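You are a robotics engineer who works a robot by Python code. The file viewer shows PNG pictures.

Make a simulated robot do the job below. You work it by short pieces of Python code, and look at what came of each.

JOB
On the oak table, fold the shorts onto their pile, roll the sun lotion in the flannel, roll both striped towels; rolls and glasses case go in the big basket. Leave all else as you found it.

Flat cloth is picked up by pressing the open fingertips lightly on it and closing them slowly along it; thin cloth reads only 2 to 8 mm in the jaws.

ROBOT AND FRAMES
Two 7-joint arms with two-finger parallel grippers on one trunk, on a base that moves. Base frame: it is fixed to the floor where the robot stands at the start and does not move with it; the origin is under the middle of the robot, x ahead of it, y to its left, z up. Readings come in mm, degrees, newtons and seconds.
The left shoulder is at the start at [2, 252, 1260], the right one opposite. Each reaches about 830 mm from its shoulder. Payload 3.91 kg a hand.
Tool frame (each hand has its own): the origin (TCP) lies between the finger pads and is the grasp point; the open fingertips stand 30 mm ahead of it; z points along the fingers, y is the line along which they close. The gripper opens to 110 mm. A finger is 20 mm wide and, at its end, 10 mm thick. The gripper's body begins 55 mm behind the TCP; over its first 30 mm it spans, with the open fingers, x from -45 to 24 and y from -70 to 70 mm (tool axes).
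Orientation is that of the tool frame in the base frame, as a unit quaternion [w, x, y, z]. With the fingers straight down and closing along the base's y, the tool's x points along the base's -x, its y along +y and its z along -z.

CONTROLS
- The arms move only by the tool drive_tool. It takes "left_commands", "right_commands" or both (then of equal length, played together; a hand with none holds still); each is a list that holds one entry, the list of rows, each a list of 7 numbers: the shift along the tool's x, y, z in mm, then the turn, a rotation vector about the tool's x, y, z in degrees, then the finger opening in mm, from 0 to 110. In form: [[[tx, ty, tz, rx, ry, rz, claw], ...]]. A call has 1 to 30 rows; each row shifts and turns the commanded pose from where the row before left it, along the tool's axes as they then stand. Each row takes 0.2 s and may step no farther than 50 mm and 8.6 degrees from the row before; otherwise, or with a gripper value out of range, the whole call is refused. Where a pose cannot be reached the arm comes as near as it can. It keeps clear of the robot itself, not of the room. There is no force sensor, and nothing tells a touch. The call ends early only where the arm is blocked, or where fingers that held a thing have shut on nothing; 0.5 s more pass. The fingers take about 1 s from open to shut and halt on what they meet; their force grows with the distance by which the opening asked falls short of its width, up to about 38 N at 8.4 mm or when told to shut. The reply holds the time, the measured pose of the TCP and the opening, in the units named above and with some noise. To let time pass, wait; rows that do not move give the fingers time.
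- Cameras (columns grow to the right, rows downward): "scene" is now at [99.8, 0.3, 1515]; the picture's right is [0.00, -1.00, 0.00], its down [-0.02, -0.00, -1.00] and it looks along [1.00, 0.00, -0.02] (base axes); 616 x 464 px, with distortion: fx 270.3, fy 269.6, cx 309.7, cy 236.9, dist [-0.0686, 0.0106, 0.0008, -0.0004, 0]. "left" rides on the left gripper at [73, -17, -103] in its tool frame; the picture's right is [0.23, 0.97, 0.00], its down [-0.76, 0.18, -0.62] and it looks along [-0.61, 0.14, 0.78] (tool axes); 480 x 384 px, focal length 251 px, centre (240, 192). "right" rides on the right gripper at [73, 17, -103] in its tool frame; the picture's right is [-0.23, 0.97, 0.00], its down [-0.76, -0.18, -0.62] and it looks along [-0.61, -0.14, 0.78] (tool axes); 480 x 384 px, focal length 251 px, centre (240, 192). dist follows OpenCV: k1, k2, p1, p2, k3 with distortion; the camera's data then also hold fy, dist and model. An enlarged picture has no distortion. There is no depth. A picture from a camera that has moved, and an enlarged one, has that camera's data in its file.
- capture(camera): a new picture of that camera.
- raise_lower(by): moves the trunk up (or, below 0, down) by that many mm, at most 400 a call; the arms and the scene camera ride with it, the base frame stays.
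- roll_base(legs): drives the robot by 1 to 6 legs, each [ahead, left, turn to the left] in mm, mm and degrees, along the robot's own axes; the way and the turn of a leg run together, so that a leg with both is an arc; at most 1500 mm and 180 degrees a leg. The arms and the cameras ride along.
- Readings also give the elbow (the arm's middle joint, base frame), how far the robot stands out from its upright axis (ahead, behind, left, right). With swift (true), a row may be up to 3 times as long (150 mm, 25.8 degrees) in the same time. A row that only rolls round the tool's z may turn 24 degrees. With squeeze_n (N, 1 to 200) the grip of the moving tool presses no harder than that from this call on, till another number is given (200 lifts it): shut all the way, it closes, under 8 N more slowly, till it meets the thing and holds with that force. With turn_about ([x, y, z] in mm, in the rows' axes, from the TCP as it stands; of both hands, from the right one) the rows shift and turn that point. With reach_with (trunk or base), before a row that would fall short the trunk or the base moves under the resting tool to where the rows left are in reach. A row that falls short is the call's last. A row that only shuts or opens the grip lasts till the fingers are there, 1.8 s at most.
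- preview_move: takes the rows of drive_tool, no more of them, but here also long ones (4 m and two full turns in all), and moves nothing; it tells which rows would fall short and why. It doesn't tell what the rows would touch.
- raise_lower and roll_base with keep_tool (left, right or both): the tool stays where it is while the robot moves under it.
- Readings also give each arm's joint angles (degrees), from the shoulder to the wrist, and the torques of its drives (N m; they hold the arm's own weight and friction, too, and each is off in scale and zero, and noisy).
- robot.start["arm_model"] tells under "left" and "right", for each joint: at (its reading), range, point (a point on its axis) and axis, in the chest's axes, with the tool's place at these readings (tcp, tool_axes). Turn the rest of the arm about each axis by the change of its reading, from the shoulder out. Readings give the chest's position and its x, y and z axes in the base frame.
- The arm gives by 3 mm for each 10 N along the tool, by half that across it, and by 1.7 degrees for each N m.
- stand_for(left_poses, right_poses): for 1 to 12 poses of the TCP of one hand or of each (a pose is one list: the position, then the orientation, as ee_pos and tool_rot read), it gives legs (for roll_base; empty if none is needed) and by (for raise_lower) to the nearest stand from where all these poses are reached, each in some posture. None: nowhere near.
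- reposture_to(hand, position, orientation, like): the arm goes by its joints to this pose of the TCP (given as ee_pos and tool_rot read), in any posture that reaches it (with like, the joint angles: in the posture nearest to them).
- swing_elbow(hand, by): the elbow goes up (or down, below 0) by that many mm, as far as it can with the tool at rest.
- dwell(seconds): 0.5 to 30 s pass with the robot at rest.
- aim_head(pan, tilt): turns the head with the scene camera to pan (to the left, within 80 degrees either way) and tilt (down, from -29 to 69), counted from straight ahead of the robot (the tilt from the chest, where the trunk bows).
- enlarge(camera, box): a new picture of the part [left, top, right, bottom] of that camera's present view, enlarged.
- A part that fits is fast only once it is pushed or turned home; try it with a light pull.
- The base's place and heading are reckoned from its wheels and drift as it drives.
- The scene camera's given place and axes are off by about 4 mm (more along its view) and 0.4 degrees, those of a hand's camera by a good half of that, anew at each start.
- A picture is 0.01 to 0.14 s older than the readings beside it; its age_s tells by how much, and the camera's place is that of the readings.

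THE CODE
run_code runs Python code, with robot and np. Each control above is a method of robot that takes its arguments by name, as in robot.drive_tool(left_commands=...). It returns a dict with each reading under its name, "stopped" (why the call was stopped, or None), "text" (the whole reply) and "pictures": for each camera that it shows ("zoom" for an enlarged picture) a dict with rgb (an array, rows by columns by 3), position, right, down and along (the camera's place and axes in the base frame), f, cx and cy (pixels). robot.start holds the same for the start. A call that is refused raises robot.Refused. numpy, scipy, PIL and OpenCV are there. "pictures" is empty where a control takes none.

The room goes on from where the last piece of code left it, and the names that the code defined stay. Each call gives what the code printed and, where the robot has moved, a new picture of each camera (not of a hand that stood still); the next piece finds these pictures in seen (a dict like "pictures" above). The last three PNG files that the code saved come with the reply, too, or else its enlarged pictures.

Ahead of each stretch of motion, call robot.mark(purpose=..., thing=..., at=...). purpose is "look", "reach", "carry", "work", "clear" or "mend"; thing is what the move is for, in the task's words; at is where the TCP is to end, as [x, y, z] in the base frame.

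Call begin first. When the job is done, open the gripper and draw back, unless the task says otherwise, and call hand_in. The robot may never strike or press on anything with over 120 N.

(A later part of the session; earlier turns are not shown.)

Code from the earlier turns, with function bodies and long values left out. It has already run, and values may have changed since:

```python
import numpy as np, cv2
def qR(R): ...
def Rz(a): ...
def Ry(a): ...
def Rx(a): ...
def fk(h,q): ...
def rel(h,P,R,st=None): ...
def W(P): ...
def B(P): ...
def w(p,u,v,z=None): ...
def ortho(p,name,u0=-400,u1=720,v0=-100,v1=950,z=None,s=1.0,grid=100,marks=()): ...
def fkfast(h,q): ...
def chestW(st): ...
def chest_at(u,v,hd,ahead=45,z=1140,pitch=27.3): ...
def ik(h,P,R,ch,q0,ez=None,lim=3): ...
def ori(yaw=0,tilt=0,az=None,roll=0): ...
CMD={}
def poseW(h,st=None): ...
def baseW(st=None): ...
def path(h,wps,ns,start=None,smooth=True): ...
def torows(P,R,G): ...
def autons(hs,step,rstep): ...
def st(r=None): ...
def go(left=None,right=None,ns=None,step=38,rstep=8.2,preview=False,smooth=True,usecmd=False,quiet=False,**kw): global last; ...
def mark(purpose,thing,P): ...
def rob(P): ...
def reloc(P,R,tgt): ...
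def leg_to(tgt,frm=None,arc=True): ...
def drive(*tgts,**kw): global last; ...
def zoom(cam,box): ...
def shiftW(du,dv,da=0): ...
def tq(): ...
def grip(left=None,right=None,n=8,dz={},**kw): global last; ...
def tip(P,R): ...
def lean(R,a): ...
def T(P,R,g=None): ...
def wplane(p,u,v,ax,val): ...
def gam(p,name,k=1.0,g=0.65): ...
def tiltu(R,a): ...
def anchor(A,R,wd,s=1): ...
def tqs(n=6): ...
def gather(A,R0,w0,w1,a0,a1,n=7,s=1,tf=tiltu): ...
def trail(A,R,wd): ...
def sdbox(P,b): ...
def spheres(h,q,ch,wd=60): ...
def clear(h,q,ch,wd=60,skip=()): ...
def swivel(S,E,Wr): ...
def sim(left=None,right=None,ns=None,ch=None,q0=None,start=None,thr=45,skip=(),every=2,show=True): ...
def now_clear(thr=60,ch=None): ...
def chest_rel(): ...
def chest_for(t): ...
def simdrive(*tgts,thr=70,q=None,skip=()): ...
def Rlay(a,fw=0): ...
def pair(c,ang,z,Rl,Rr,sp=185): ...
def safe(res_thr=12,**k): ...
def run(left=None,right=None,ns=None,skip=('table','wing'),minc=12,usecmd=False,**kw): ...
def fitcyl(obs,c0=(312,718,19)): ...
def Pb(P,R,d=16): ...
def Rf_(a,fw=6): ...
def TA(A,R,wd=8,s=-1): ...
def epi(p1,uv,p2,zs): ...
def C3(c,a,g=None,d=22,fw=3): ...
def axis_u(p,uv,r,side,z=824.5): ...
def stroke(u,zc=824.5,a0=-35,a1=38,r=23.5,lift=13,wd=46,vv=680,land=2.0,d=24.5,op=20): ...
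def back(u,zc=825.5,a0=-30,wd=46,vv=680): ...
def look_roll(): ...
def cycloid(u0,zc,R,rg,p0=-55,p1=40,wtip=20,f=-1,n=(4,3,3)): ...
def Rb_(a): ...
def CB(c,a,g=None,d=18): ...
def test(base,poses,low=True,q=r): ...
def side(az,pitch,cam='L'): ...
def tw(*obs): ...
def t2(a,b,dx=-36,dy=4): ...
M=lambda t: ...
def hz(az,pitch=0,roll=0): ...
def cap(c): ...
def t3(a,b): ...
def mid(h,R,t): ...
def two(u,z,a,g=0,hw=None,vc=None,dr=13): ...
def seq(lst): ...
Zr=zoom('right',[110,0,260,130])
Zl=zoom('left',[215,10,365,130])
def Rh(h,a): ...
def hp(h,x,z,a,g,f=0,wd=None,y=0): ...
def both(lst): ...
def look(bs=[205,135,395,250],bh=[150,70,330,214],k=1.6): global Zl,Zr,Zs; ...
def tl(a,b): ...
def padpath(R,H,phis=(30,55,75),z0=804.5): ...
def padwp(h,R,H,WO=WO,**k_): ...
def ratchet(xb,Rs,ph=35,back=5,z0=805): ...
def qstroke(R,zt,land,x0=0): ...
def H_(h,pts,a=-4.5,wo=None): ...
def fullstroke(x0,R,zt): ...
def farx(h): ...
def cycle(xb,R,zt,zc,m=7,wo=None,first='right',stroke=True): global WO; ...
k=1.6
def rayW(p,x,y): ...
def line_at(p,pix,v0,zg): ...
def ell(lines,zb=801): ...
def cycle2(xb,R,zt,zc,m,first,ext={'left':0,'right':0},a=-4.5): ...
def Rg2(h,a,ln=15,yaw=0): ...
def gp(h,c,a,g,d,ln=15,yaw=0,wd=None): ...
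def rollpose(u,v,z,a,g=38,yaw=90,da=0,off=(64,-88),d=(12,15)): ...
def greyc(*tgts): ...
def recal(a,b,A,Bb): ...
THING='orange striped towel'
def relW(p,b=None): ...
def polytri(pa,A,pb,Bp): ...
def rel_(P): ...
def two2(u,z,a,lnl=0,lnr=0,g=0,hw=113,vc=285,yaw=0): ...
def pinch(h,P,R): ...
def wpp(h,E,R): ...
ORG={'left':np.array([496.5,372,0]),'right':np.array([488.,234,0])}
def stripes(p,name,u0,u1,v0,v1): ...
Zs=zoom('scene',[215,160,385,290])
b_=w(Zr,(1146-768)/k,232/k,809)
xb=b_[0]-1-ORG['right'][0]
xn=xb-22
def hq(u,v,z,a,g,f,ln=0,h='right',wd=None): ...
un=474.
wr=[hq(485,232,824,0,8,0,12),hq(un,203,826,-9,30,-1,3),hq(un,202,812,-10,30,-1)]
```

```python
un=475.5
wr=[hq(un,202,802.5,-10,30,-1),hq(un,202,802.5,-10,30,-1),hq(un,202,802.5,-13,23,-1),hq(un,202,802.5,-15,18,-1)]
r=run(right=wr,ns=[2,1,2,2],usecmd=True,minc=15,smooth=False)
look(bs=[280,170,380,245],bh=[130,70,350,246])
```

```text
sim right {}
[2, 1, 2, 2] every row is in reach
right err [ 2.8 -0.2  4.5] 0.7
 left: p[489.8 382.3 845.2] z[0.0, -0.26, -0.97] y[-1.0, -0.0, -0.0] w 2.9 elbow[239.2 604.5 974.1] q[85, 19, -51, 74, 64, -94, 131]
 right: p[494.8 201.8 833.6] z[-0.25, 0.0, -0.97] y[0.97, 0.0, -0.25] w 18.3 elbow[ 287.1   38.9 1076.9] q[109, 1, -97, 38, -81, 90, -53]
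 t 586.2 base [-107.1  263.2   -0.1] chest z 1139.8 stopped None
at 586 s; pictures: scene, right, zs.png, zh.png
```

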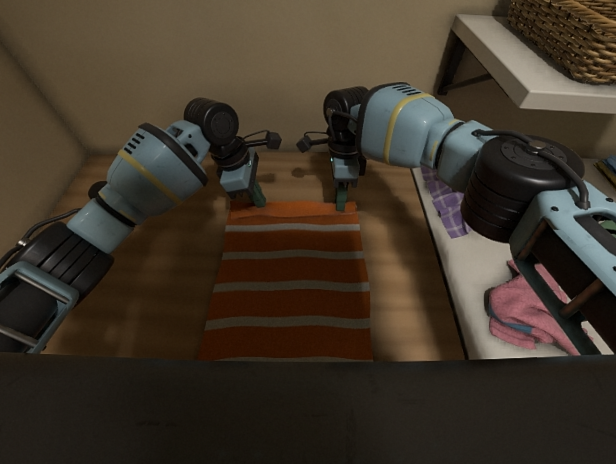

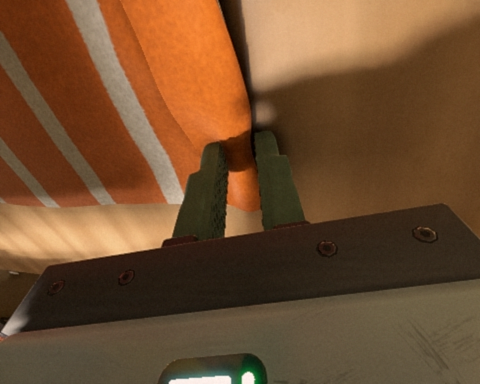

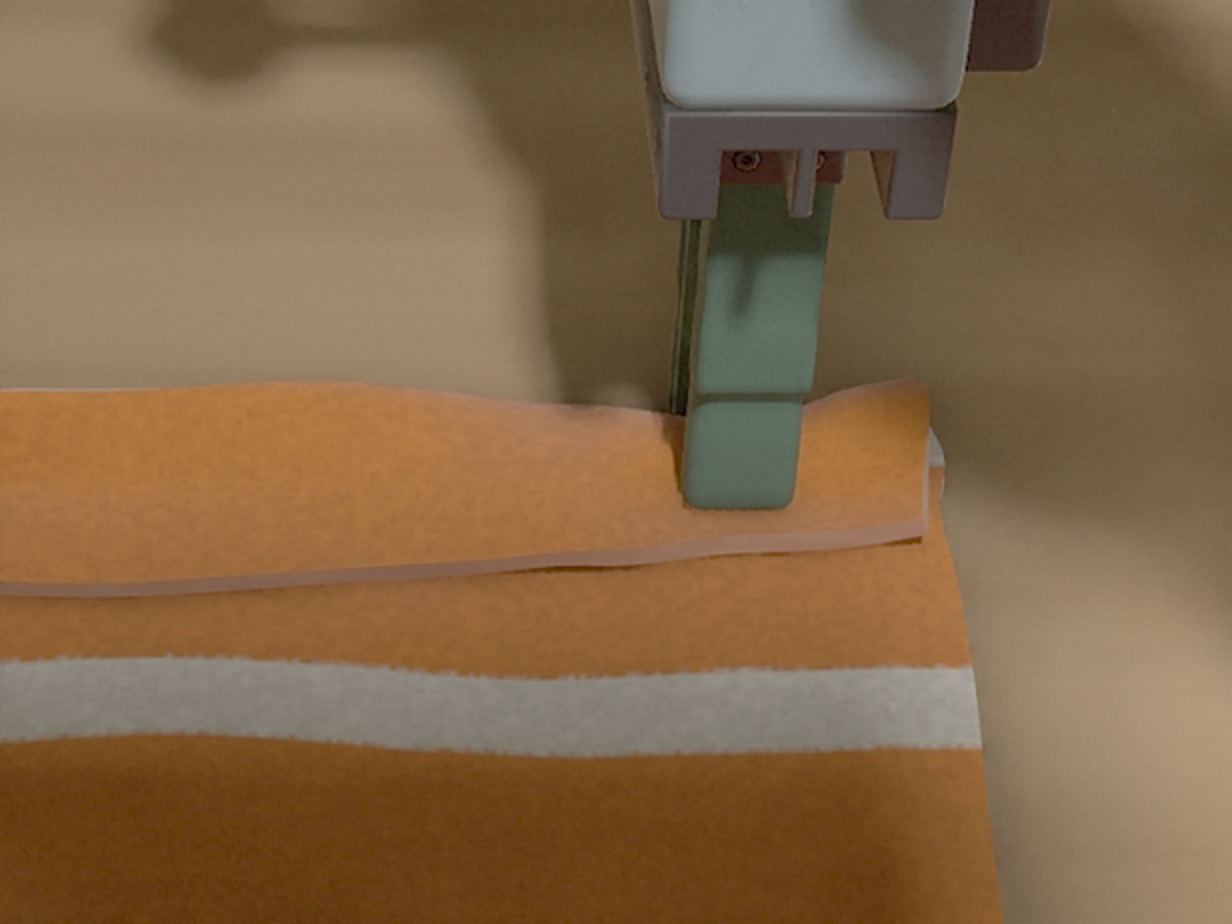

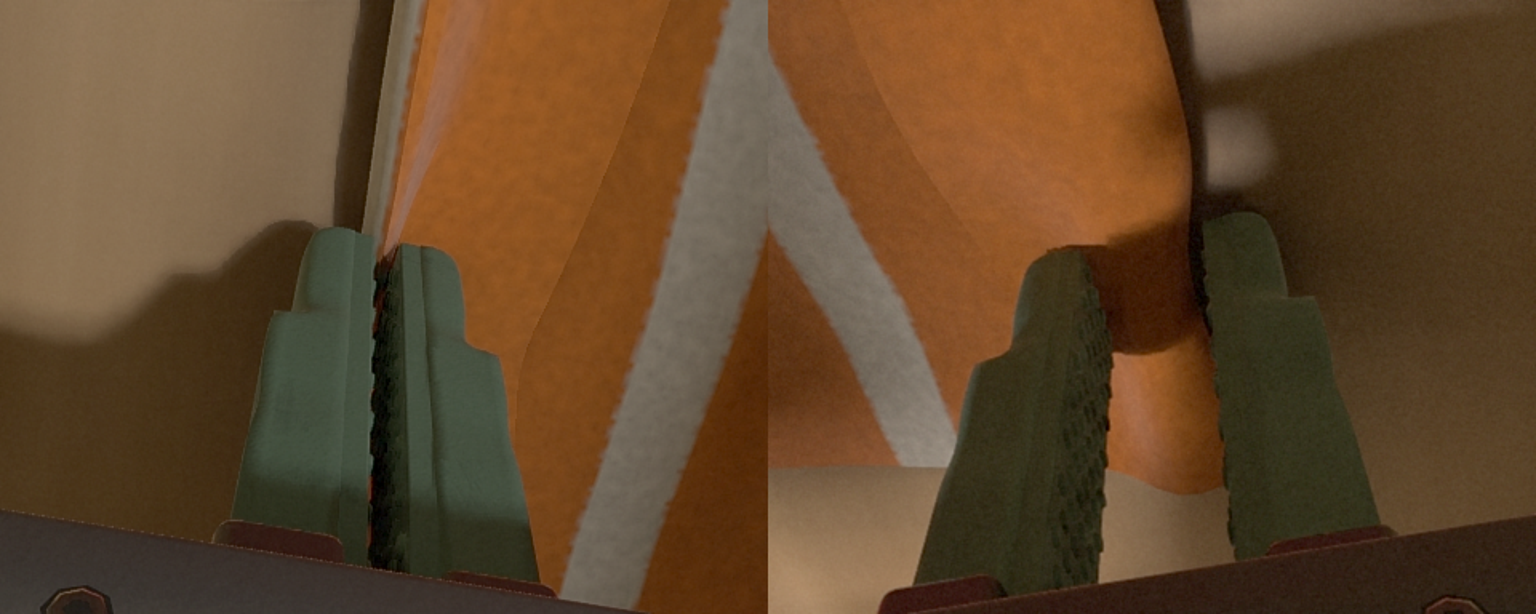

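```python
wr=[hq(un+3,202,803,-17,12,-1),hq(un+4,202,804,-16,6,-1),hq(un+4,202,807,-13,0,-1),hq(un+4,202,807,-13,0,-1)]
r=run(right=wr,ns=[2,2,1,3],usecmd=True,minc=15,smooth=False)
look(bs=[280,170,380,245],bh=[130,70,350,246])
```

```text
sim right {}
[2, 2, 1, 3] every row is in reach
right err [ 0.7 -0.2  1. ] 0.4
 left: p[489.6 382.2 845.3] z[0.0, -0.26, -0.97] y[-1.0, -0.0, -0.0] w 2.9 elbow[239.2 604.5 974.1] q[85, 19, -51, 74, 64, -94, 131]
 right: p[489.4 201.8 836.7] z[-0.23, 0.0, -0.97] y[0.97, 0.0, -0.23] w 8.4 elbow[ 287.8   23.7 1080. ] q[109, 3, -97, 44, -81, 89, -50]
 t 587.9 base [-107.1  263.2   -0.1] chest z 1139.8 stopped None
at 588 s; pictures: scene, right, zs.png, zh.png
```

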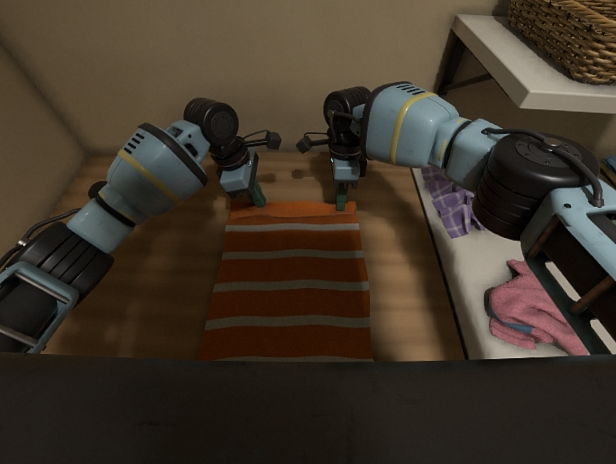

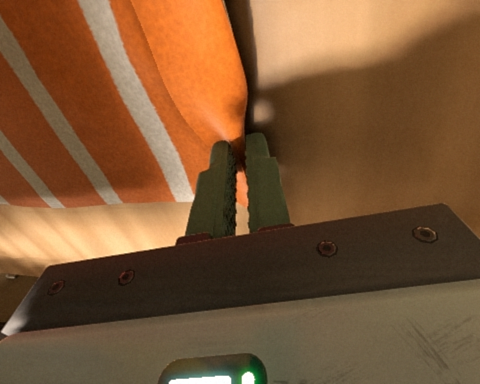

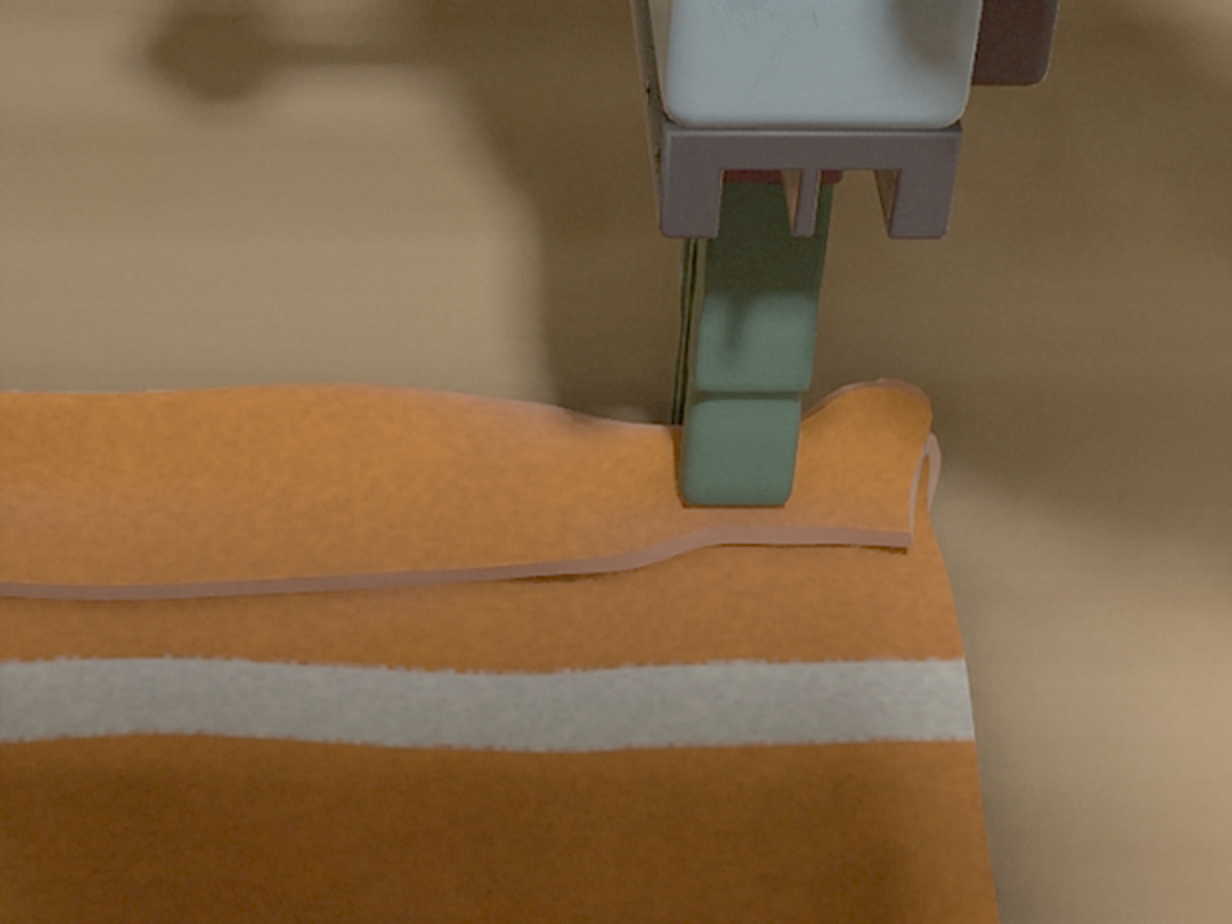

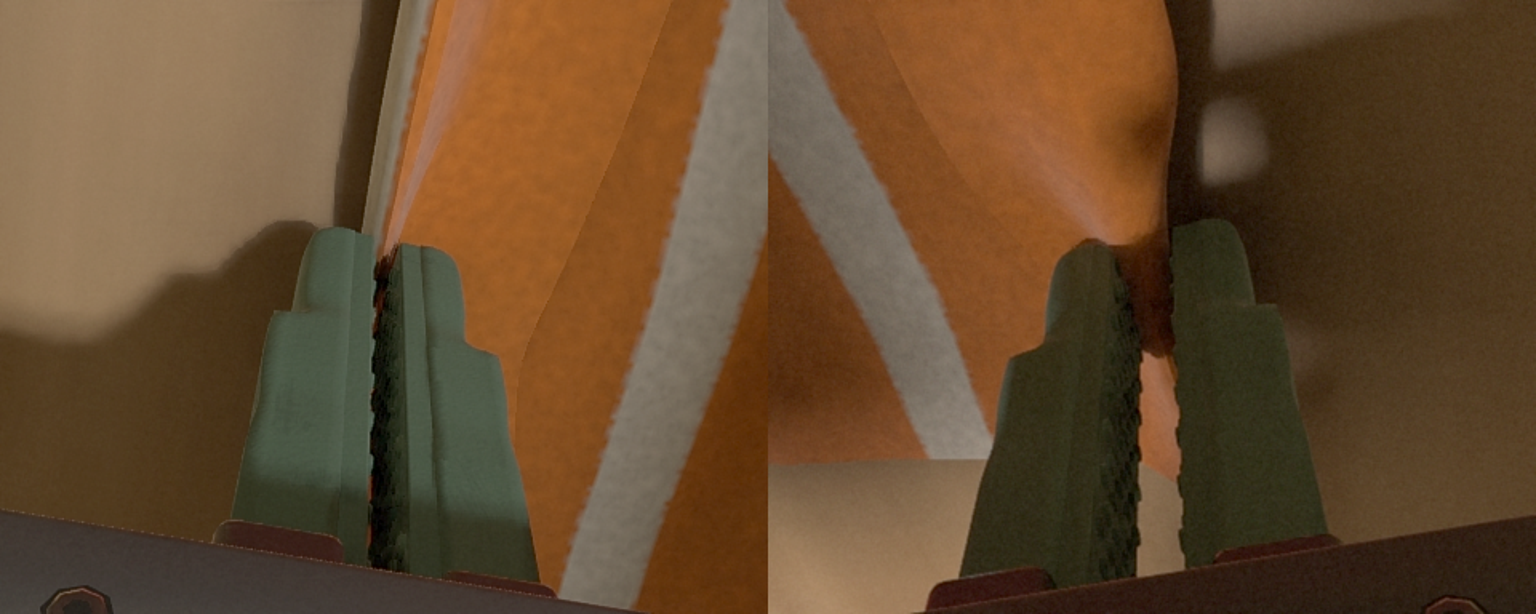

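```python
vl=poseW('left')[0][1]-30*np.sin(np.radians(15));print(vl)
wl=[hq(u,vl,z,a,0,0,15,'left') for u,z,a in[(482,836,8),(455,850,25),(420,845,42),(390,825,50)]]
wr=[hq(u,202,z,a,0,0,0) for u,z,a in[(476,828,0),(453,841,20),(426,838,40),(405,823,50)]]
THING='orange towel roll'
mark('work',THING,(wl[-1][0]+wr[-1][0])/2)
r=run(left=wl,right=wr,ns=[2,3,3,2],usecmd=True,minc=15)
look(bs=[190,150,410,315],bh=[70,0,410,272])
```

```text
374.39650764739645
 sim left {}
 sim right {'wshelf': (36, 'fore', 3)}
[2, 3, 3, 2] every row is in reach
left err [-0.2  0.   0.3] 0.1
right err [1.2 0.1 0.2] 0.3
 left: p[367.6 382.2 843.9] z[0.74, -0.26, -0.62] y[-0.64, 0.0, -0.77] w 2.9 elbow[100.2 704.7 893.1] q[55, 38, -56, 129, 7, -72, 152]
 right: p[383.2 202.1 842.5] z[0.76, 0.0, -0.64] y[0.64, 0.0, 0.76] w 7.5 elbow[ 278.8  -75.6 1094.8] q[114, 20, -118, 119, -157, 85, 26]
 t 590.6 base [-107.   263.2   -0.1] chest z 1139.4 stopped None
at 591 s; pictures: scene, right, left, zs.png, zh.png
```

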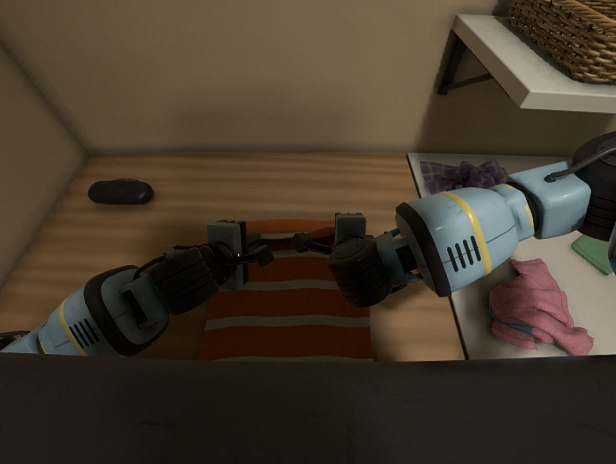

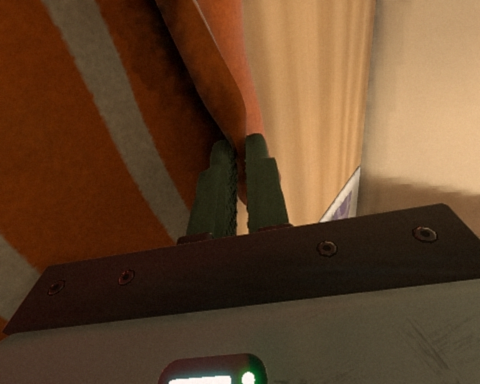

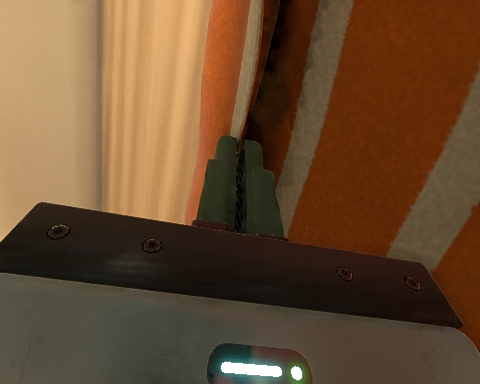

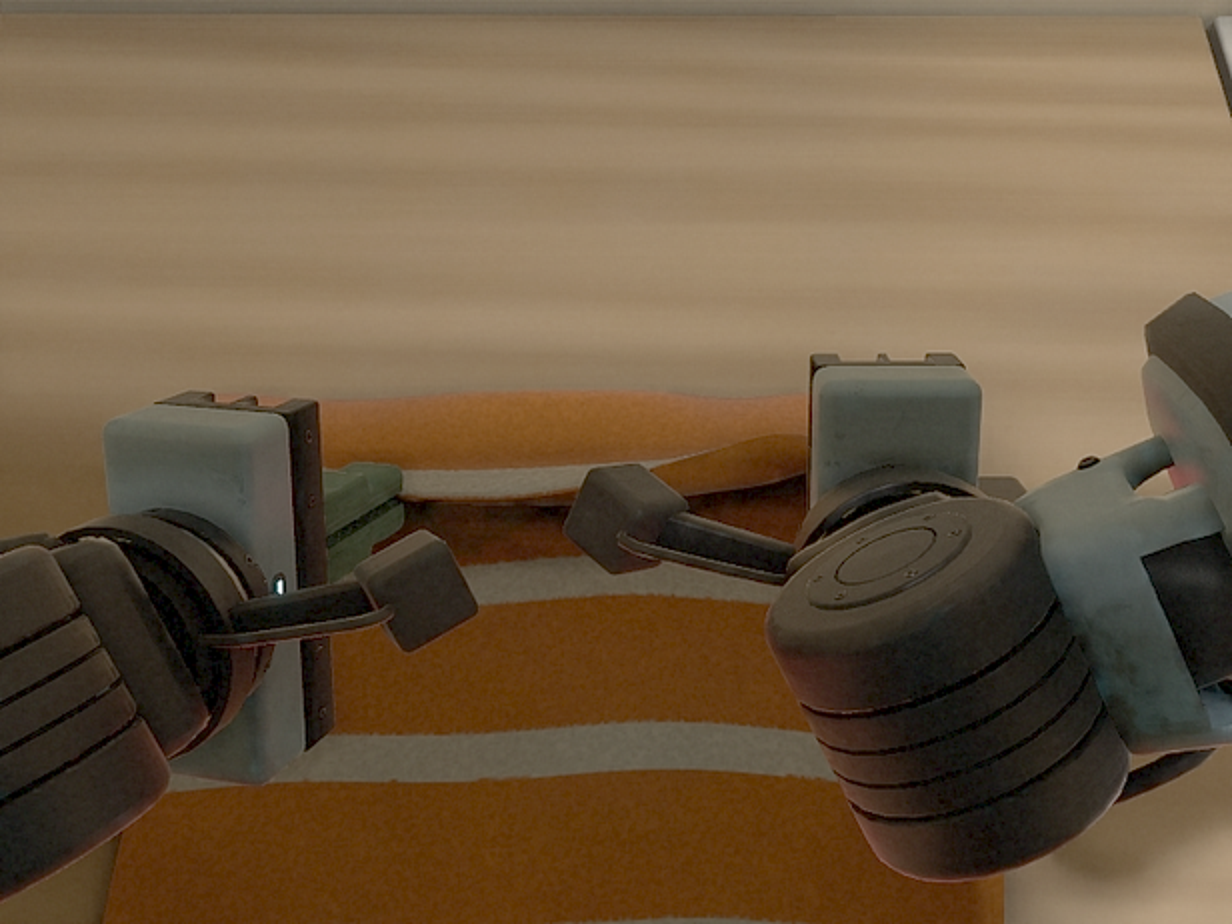

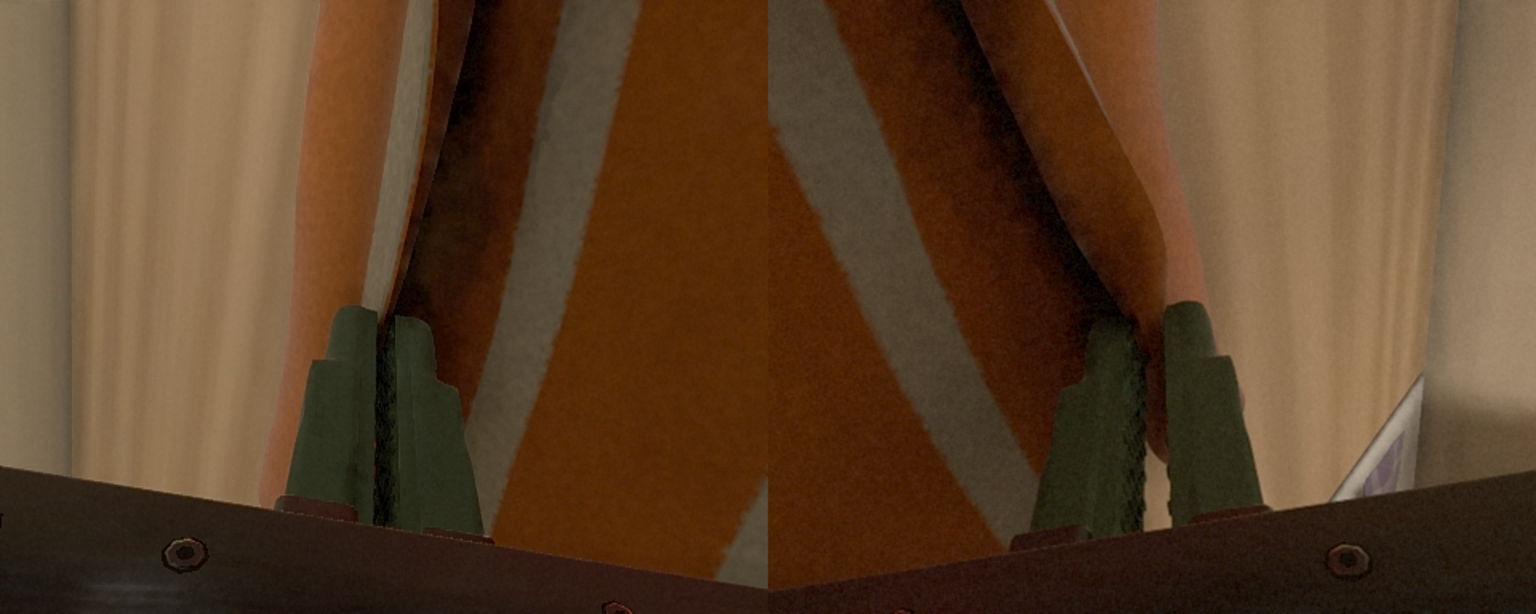

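```python
print('back',[w(Zs,x/2,y/2,822).round(1).tolist() for x,y in[(330,400),(420,397),(520,391),(620,392),(720,397),(800,395)]])
print('L',w(Zl,297/k,200/k,822),w(Zl,290/k,330/k,822),'R',w(Zr,(1165-768)/k,150/k,822),w(Zr,(1205-768)/k,290/k,822))
print('front',[w(Zs,x/2,y/2,820).round(1).tolist() for x,y in[(420,500),(520,505),(690,497),(800,475)]])
ORG={'left':np.array([440.,374,0]),'right':np.array([440.,234,0])};DZ={'left':0,'right':-1.5};WO=76
P,R=CMD['right'];upv=R[:,1]
w1=(P+5*upv,R,19);w2=(P+7*upv-16*R[:,2]+[0,0,3],R,24)
e1=hp('right',-8,858,22,55,1);e2=hp('right',18,850,0,74,1);e3=hp('right',15,808,-4.5,76,1)
mark('work',THING,e3[0])
r=run(right=[w1,w1,w2,e1,e2,e3],ns=[1,1,1,4,3,2],usecmd=True,minc=15,smooth=False)
look(bs=[190,150,410,315],bh=[70,0,410,272])
```

```text
back [[439.2, 400.0, 822.0], [440.6, 364.4, 822.0], [443.6, 324.8, 822.0], [443.1, 284.9, 822.0], [440.6, 245.1, 822.0], [441.5, 213.2, 822.0]]
L [441.5 346.7 822. ] [434.7 385.7 822. ] R [426.6 243.4 822. ] [431.8 204.2 822. ]
front [[392.8, 360.2, 820.0], [390.5, 322.0, 820.0], [394.1, 257.4, 820.0], [404.3, 214.9, 820.0]]
 sim right {'wshelf': (26, 'fore', 10)}
[1, 1, 1, 4, 3, 2] every row is in reach
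right err [ 0.6 -0.4  0. ] 0.2
 left: p[367.4 382.2 843.8] z[0.74, -0.26, -0.62] y[-0.65, 0.0, -0.76] w 2.9 elbow[100.2 703.9 894. ] q[55, 38, -56, 129, 7, -72, 152]
 right: p[420.  225.8 838.4] z[-0.08, 0.26, -0.96] y[1.0, 0.0, -0.08] w 76.6 elbow[ 277.8  -77.7 1099. ] q[113, 21, -102, 84, -81, 65, -29]
 t 593.8 base [-107.1  263.2   -0.1] chest z 1139.6 stopped None
at 594 s; pictures: scene, right, zs.png, zh.png
```

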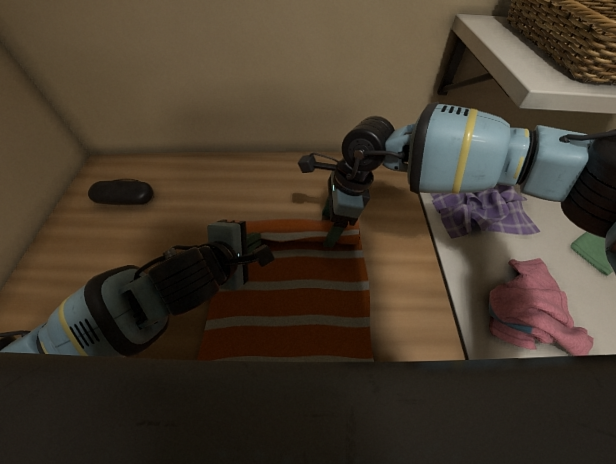

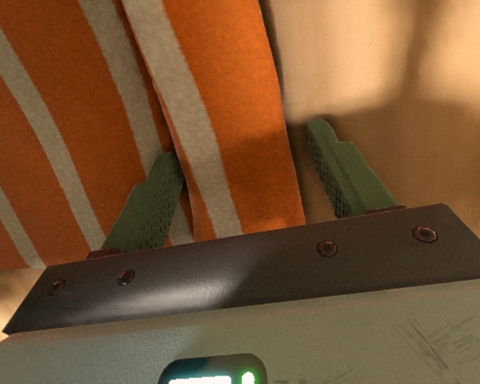

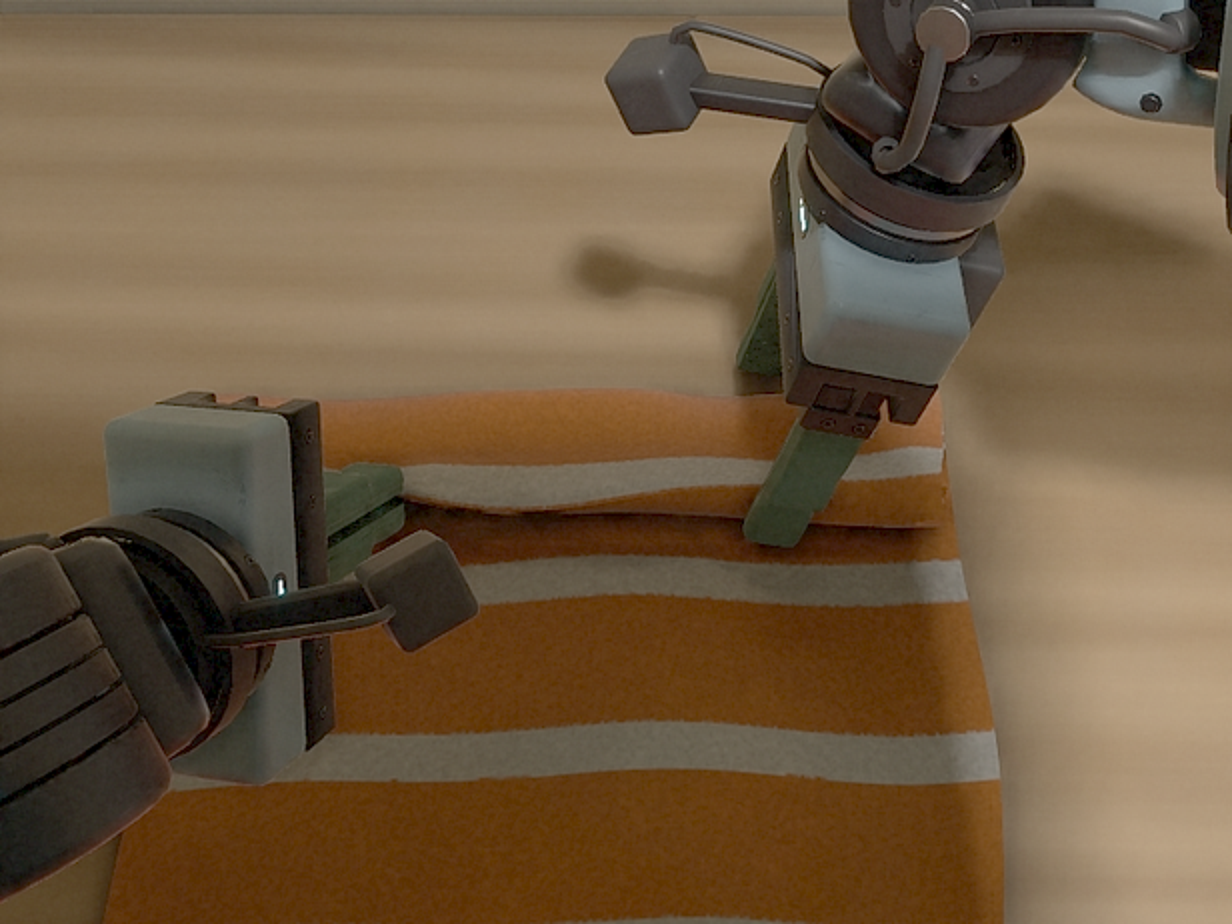

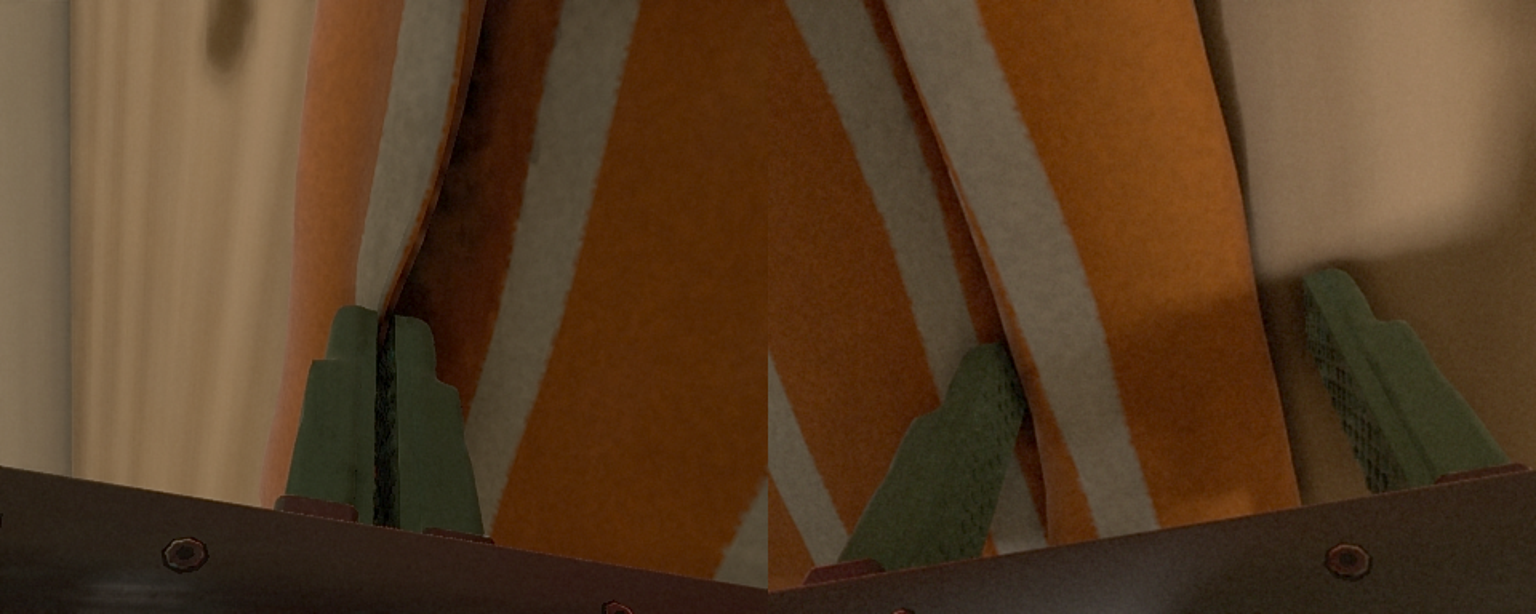

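```python
print('R back',w(Zr,(1258-768)/k,280/k,812),'front',w(Zr,(1010-768)/k,340/k,815))
WO=90
P,R=CMD['left'];upv=-R[:,1]
w1=(P+5*upv,R,15);w2=(P+7*upv-16*R[:,2]+[0,0,3],R,22)
e1=hp('left',-14,858,22,55,1);e2=hp('left',17,850,0,88,1);e3=hp('left',13,808,-4.5,90,1)
rr=[hp('right',12,808,-4.5,84,1),hp('right',8,807,-4.5,90,1)]
mark('work',THING,e3[0])
r=run(left=[w1,w1,w2,e1,e2,e3],right=[rr[0]]+[rr[1]]*5,ns=[1,1,1,4,3,2],usecmd=True,minc=10,smooth=False)
look(bs=[190,160,410,325],bh=[70,0,410,272])
```

```text
R back [447.7 244.4 812. ] front [382.5 242.  815. ]
 sim left {}
 sim right {'wshelf': (33, 'fore', 1)}
[1, 1, 1, 4, 3, 2] every row is in reach
left err [ 0.9  0.4 -0.2] 0.3
right err [ 0.6 -0.6  0.7] 0.3
 left: p[411.3 382.1 840.2] z[-0.08, -0.26, -0.96] y[-1.0, -0.0, 0.08] w 91.1 elbow[204.6 628.1 935. ] q[75, 23, -46, 92, 64, -102, 141]
 right: p[406.  225.7 838.6] z[-0.08, 0.26, -0.96] y[1.0, 0.0, -0.08] w 89.6 elbow[ 276.2  -84.7 1099.9] q[113, 22, -103, 88, -83, 64, -27]
 t 597.7 base [-107.1  263.2   -0.1] chest z 1139.6 stopped None
at 598 s; pictures: scene, right, left, zs.png, zh.png
```

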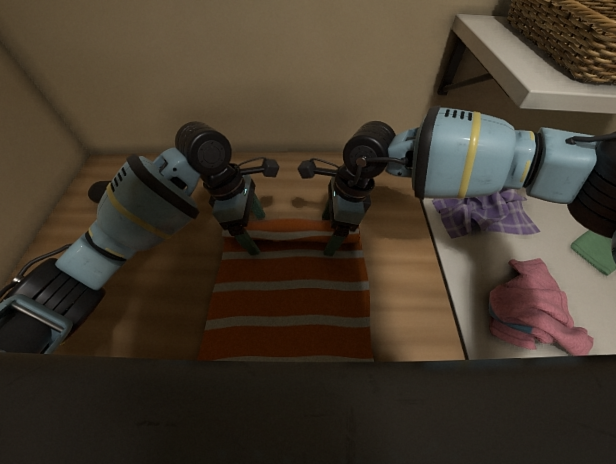

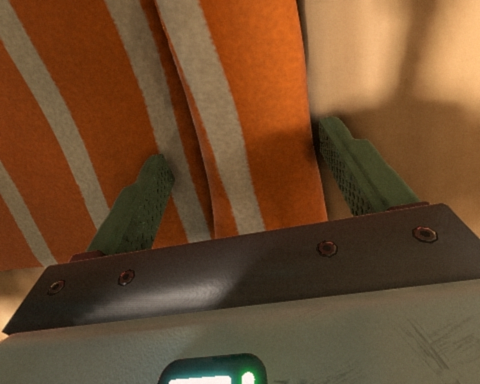

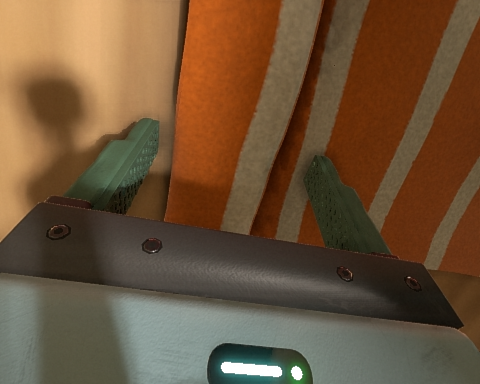

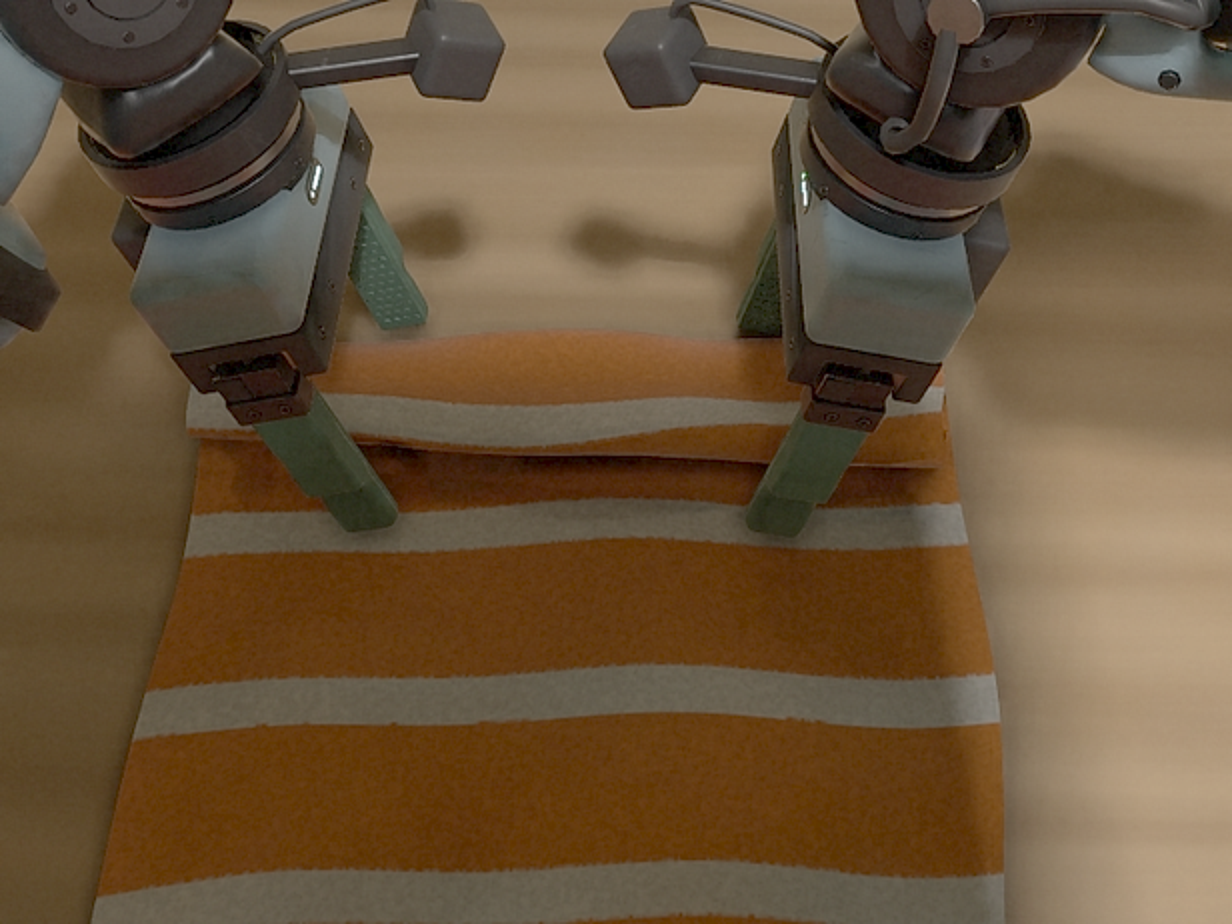

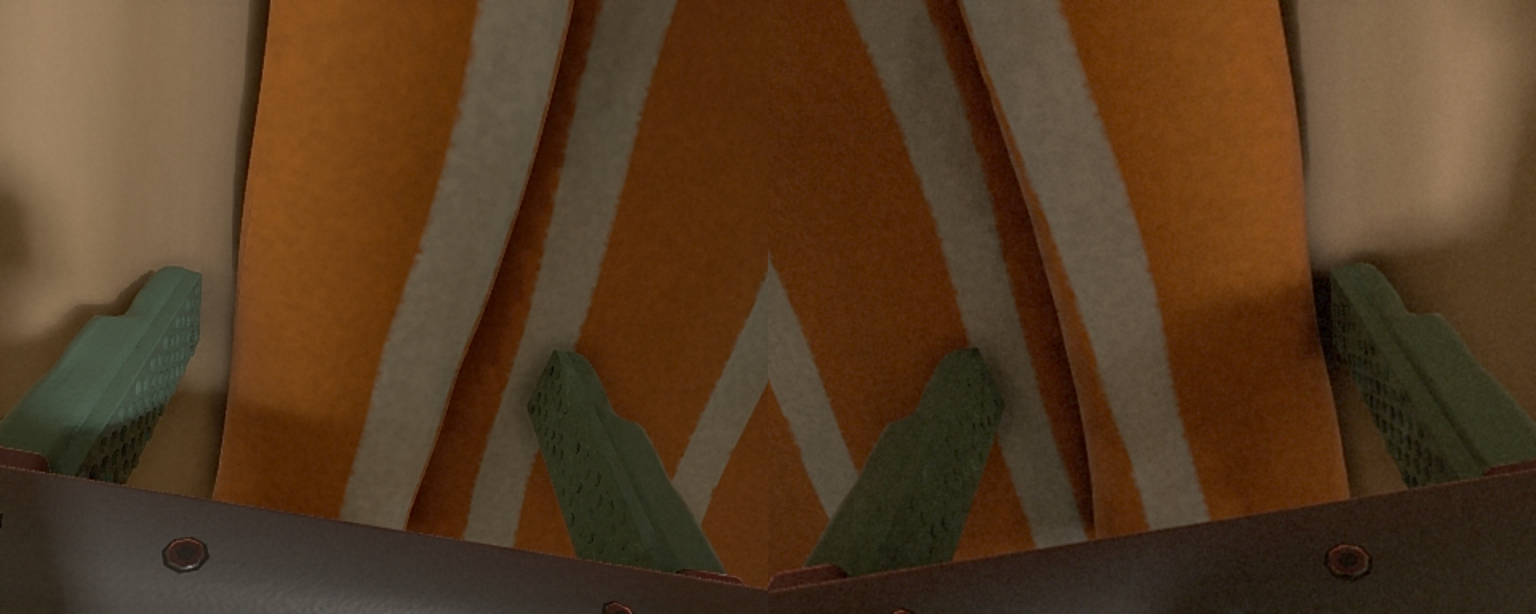

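```python
bl=w(Zl,236/k,290/k,811);br=w(Zr,(1313-768)/k,280/k,811);print(bl,br)
ORG['left'][0]=bl[0]-1.7;ORG['right'][0]=br[0]-1
pts=[(1,803),(-4,803.5),(-13,814),(-26,825),(-44,832)]
wp={h:H_(h,pts,a=-6,wo=90) for h in('left','right')}
mark('work',THING,(wp['left'][-1][0]+wp['right'][-1][0])/2)
r=run(**wp,ns=[1,1,1,1,1],usecmd=True,smooth=False)
look(bs=[190,160,410,325],bh=[70,0,410,272])
```

```text
[447.9 368.2 811. ] [446.6 241.6 811. ]
 sim left {}
 sim right {'wshelf': (35, 'fore', 1)}
[1, 1, 1, 1, 1] every row is in reach
left err [ 0.3 -0.1  0.2] 0.4
right err [ 1.2 -0.2  0.2] 0.3
 left: p[360.7 381.7 865.7] z[-0.1, -0.26, -0.96] y[-0.99, -0.0, 0.1] w 91.1 elbow[195.2 655.7 942.1] q[75, 28, -49, 105, 70, -103, 151]
 right: p[361.1 226.1 864.2] z[-0.1, 0.25, -0.96] y[0.99, 0.0, -0.1] w 89.6 elbow[ 271.9 -101.8 1121.1] q[117, 25, -104, 99, -82, 64, -18]
 t 599.2 base [-107.1  263.2   -0.1] chest z 1139.6 stopped None
at 599 s; pictures: scene, right, left, zs.png, zh.png
```

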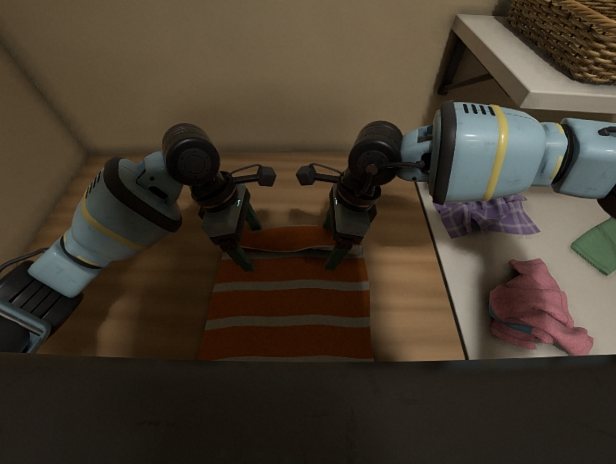

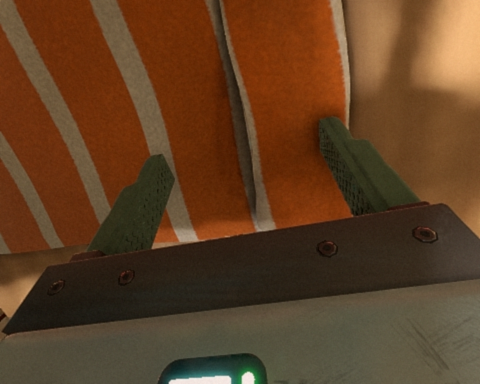

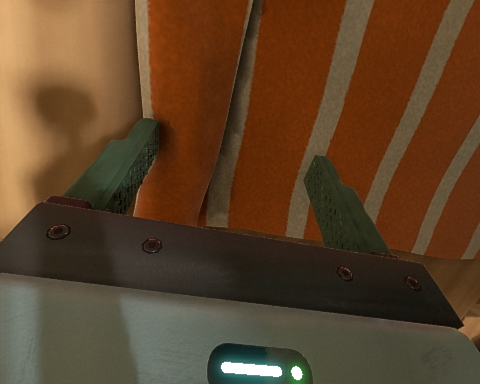

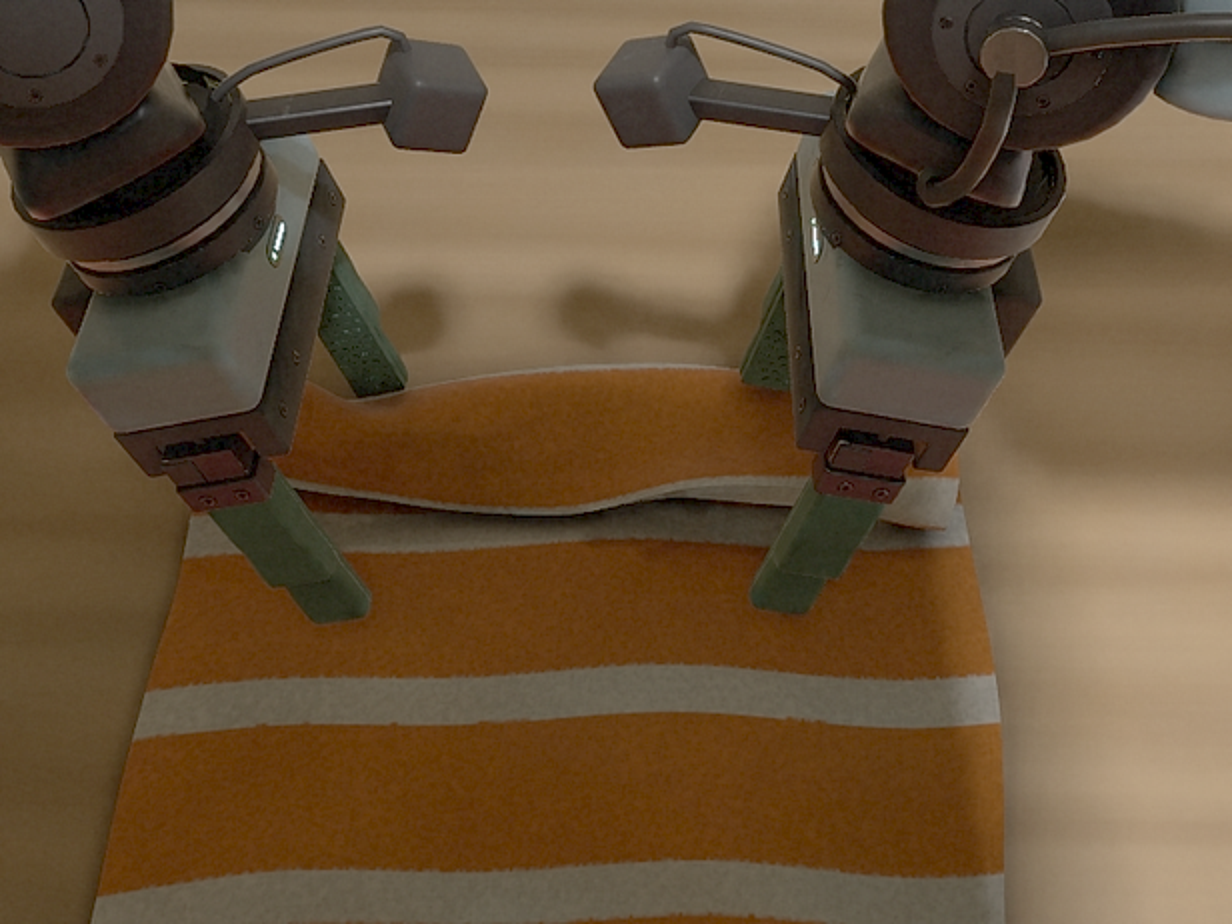

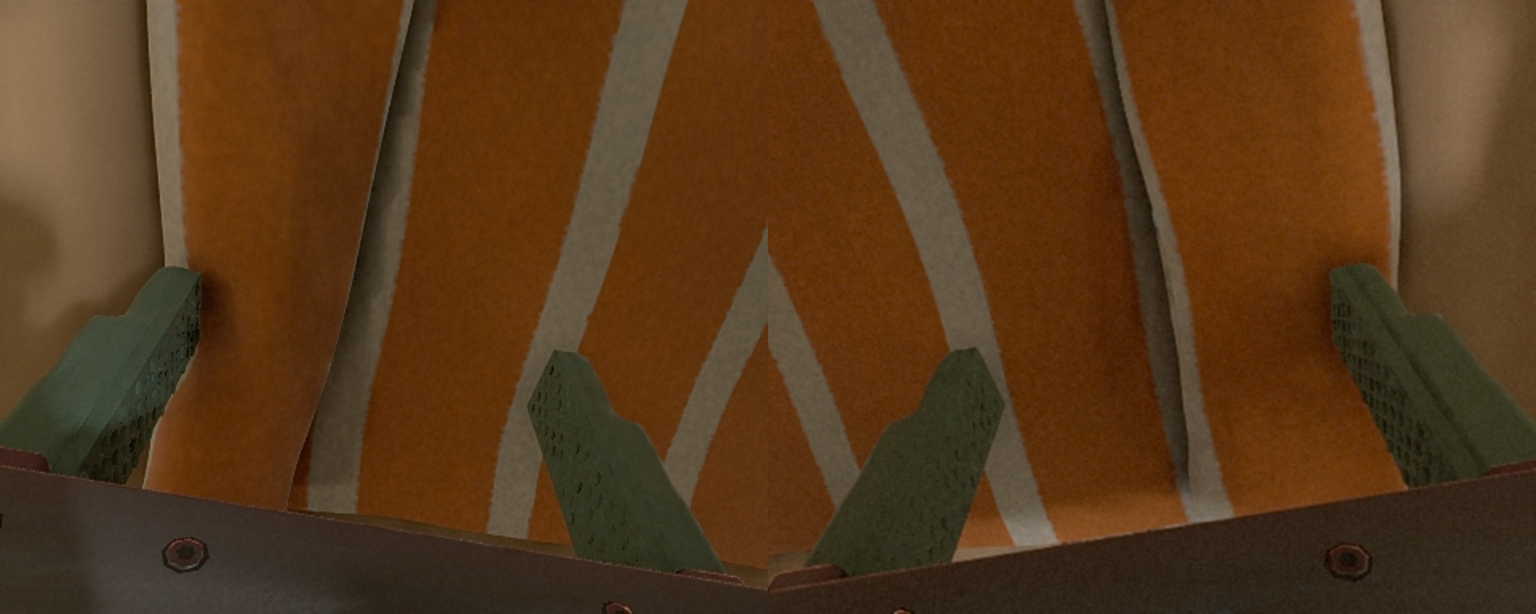

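```python
def meas(sb,sf,lb,lf,rb,rf,vs=((360,340,320),(290,270,250))):
    sb=[(x/2,y/2) for x,y in sb];sf=[(x/2,y/2) for x,y in sf]
    lb,lf=[[(x/k,y/k) for x,y in p] for p in(lb,lf)];rb,rf=[[((x-768)/k,y/k) for x,y in p] for p in(rb,rf)]
    for v0 in vs[0]: print(v0,*ell([line_at(Zs,sb,v0,830),line_at(Zs,sf,v0,812),line_at(Zl,lb,v0,820),line_at(Zl,lf,v0,820)]))
    for v0 in vs[1]: print(v0,*ell([line_at(Zs,sb,v0,830),line_at(Zs,sf,v0,812),line_at(Zr,rb,v0,820),line_at(Zr,rf,v0,820)]))
meas([(408,387),(480,374),(560,366),(650,364),(740,367)],[(300,488),(400,505),(550,516),(620,503),(700,498),(810,505)],[(147,0),(153,150),(165,260)],[(415,0),(380,150),(345,300),(310,420)],[(1385,0),(1398,130),(1398,280)],[(1105,0),(1135,150),(1175,300),(1188,470)])
wp={'left':H_('left',[(-63,832),(-86,829)],a=-6,wo=90),'right':H_('right',[(-63,829),(-86,827)],a=-6,wo=90)}
mark('work',THING,(wp['left'][-1][0]+wp['right'][-1][0])/2)
r=run(**wp,ns=[1,1],usecmd=True,smooth=False)
look(bs=[190,170,410,335],bh=[70,0,410,272])
```

```text
360 [392.7  25.   18.2] [ 0.   0.1 -0.  -0.1]
340 [394.   27.5  18.6] [ 0.5  0.8 -0.4 -0.7]
320 [394.7  29.4  18.4] [ 0.9  1.4 -0.7 -1.1]
290 [393.1  28.8  23.8] [-0.5 -0.9  0.4  0.7]
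270 [394.1  28.6  24. ] [-1.1 -1.8  0.7  1.4]
250 [394.3  27.6  23.8] [-1.  -1.8  0.7  1.4]
 sim left {}
 sim right {}
[1, 1] every row is in reach
left err [-0.1  0.2  0.6] 0.4
right err [ 0.8 -0.6  0.7] 0.4
 left: p[318.4 382.  863.1] z[-0.1, -0.26, -0.96] y[-0.99, -0.0, 0.1] w 91.1 elbow[176.8 670.1 930.1] q[71, 31, -48, 114, 70, -104, 156]
 right: p[318.7 225.7 859.7] z[-0.1, 0.26, -0.96] y[0.99, 0.0, -0.1] w 89.6 elbow[ 267.3 -113.1 1120.7] q[117, 27, -105, 109, -87, 62, -10]
 t 600.2 base [-107.1  263.2   -0.1] chest z 1139.6 stopped None
at 600 s; pictures: scene, right, left, zs.png, zh.png
```

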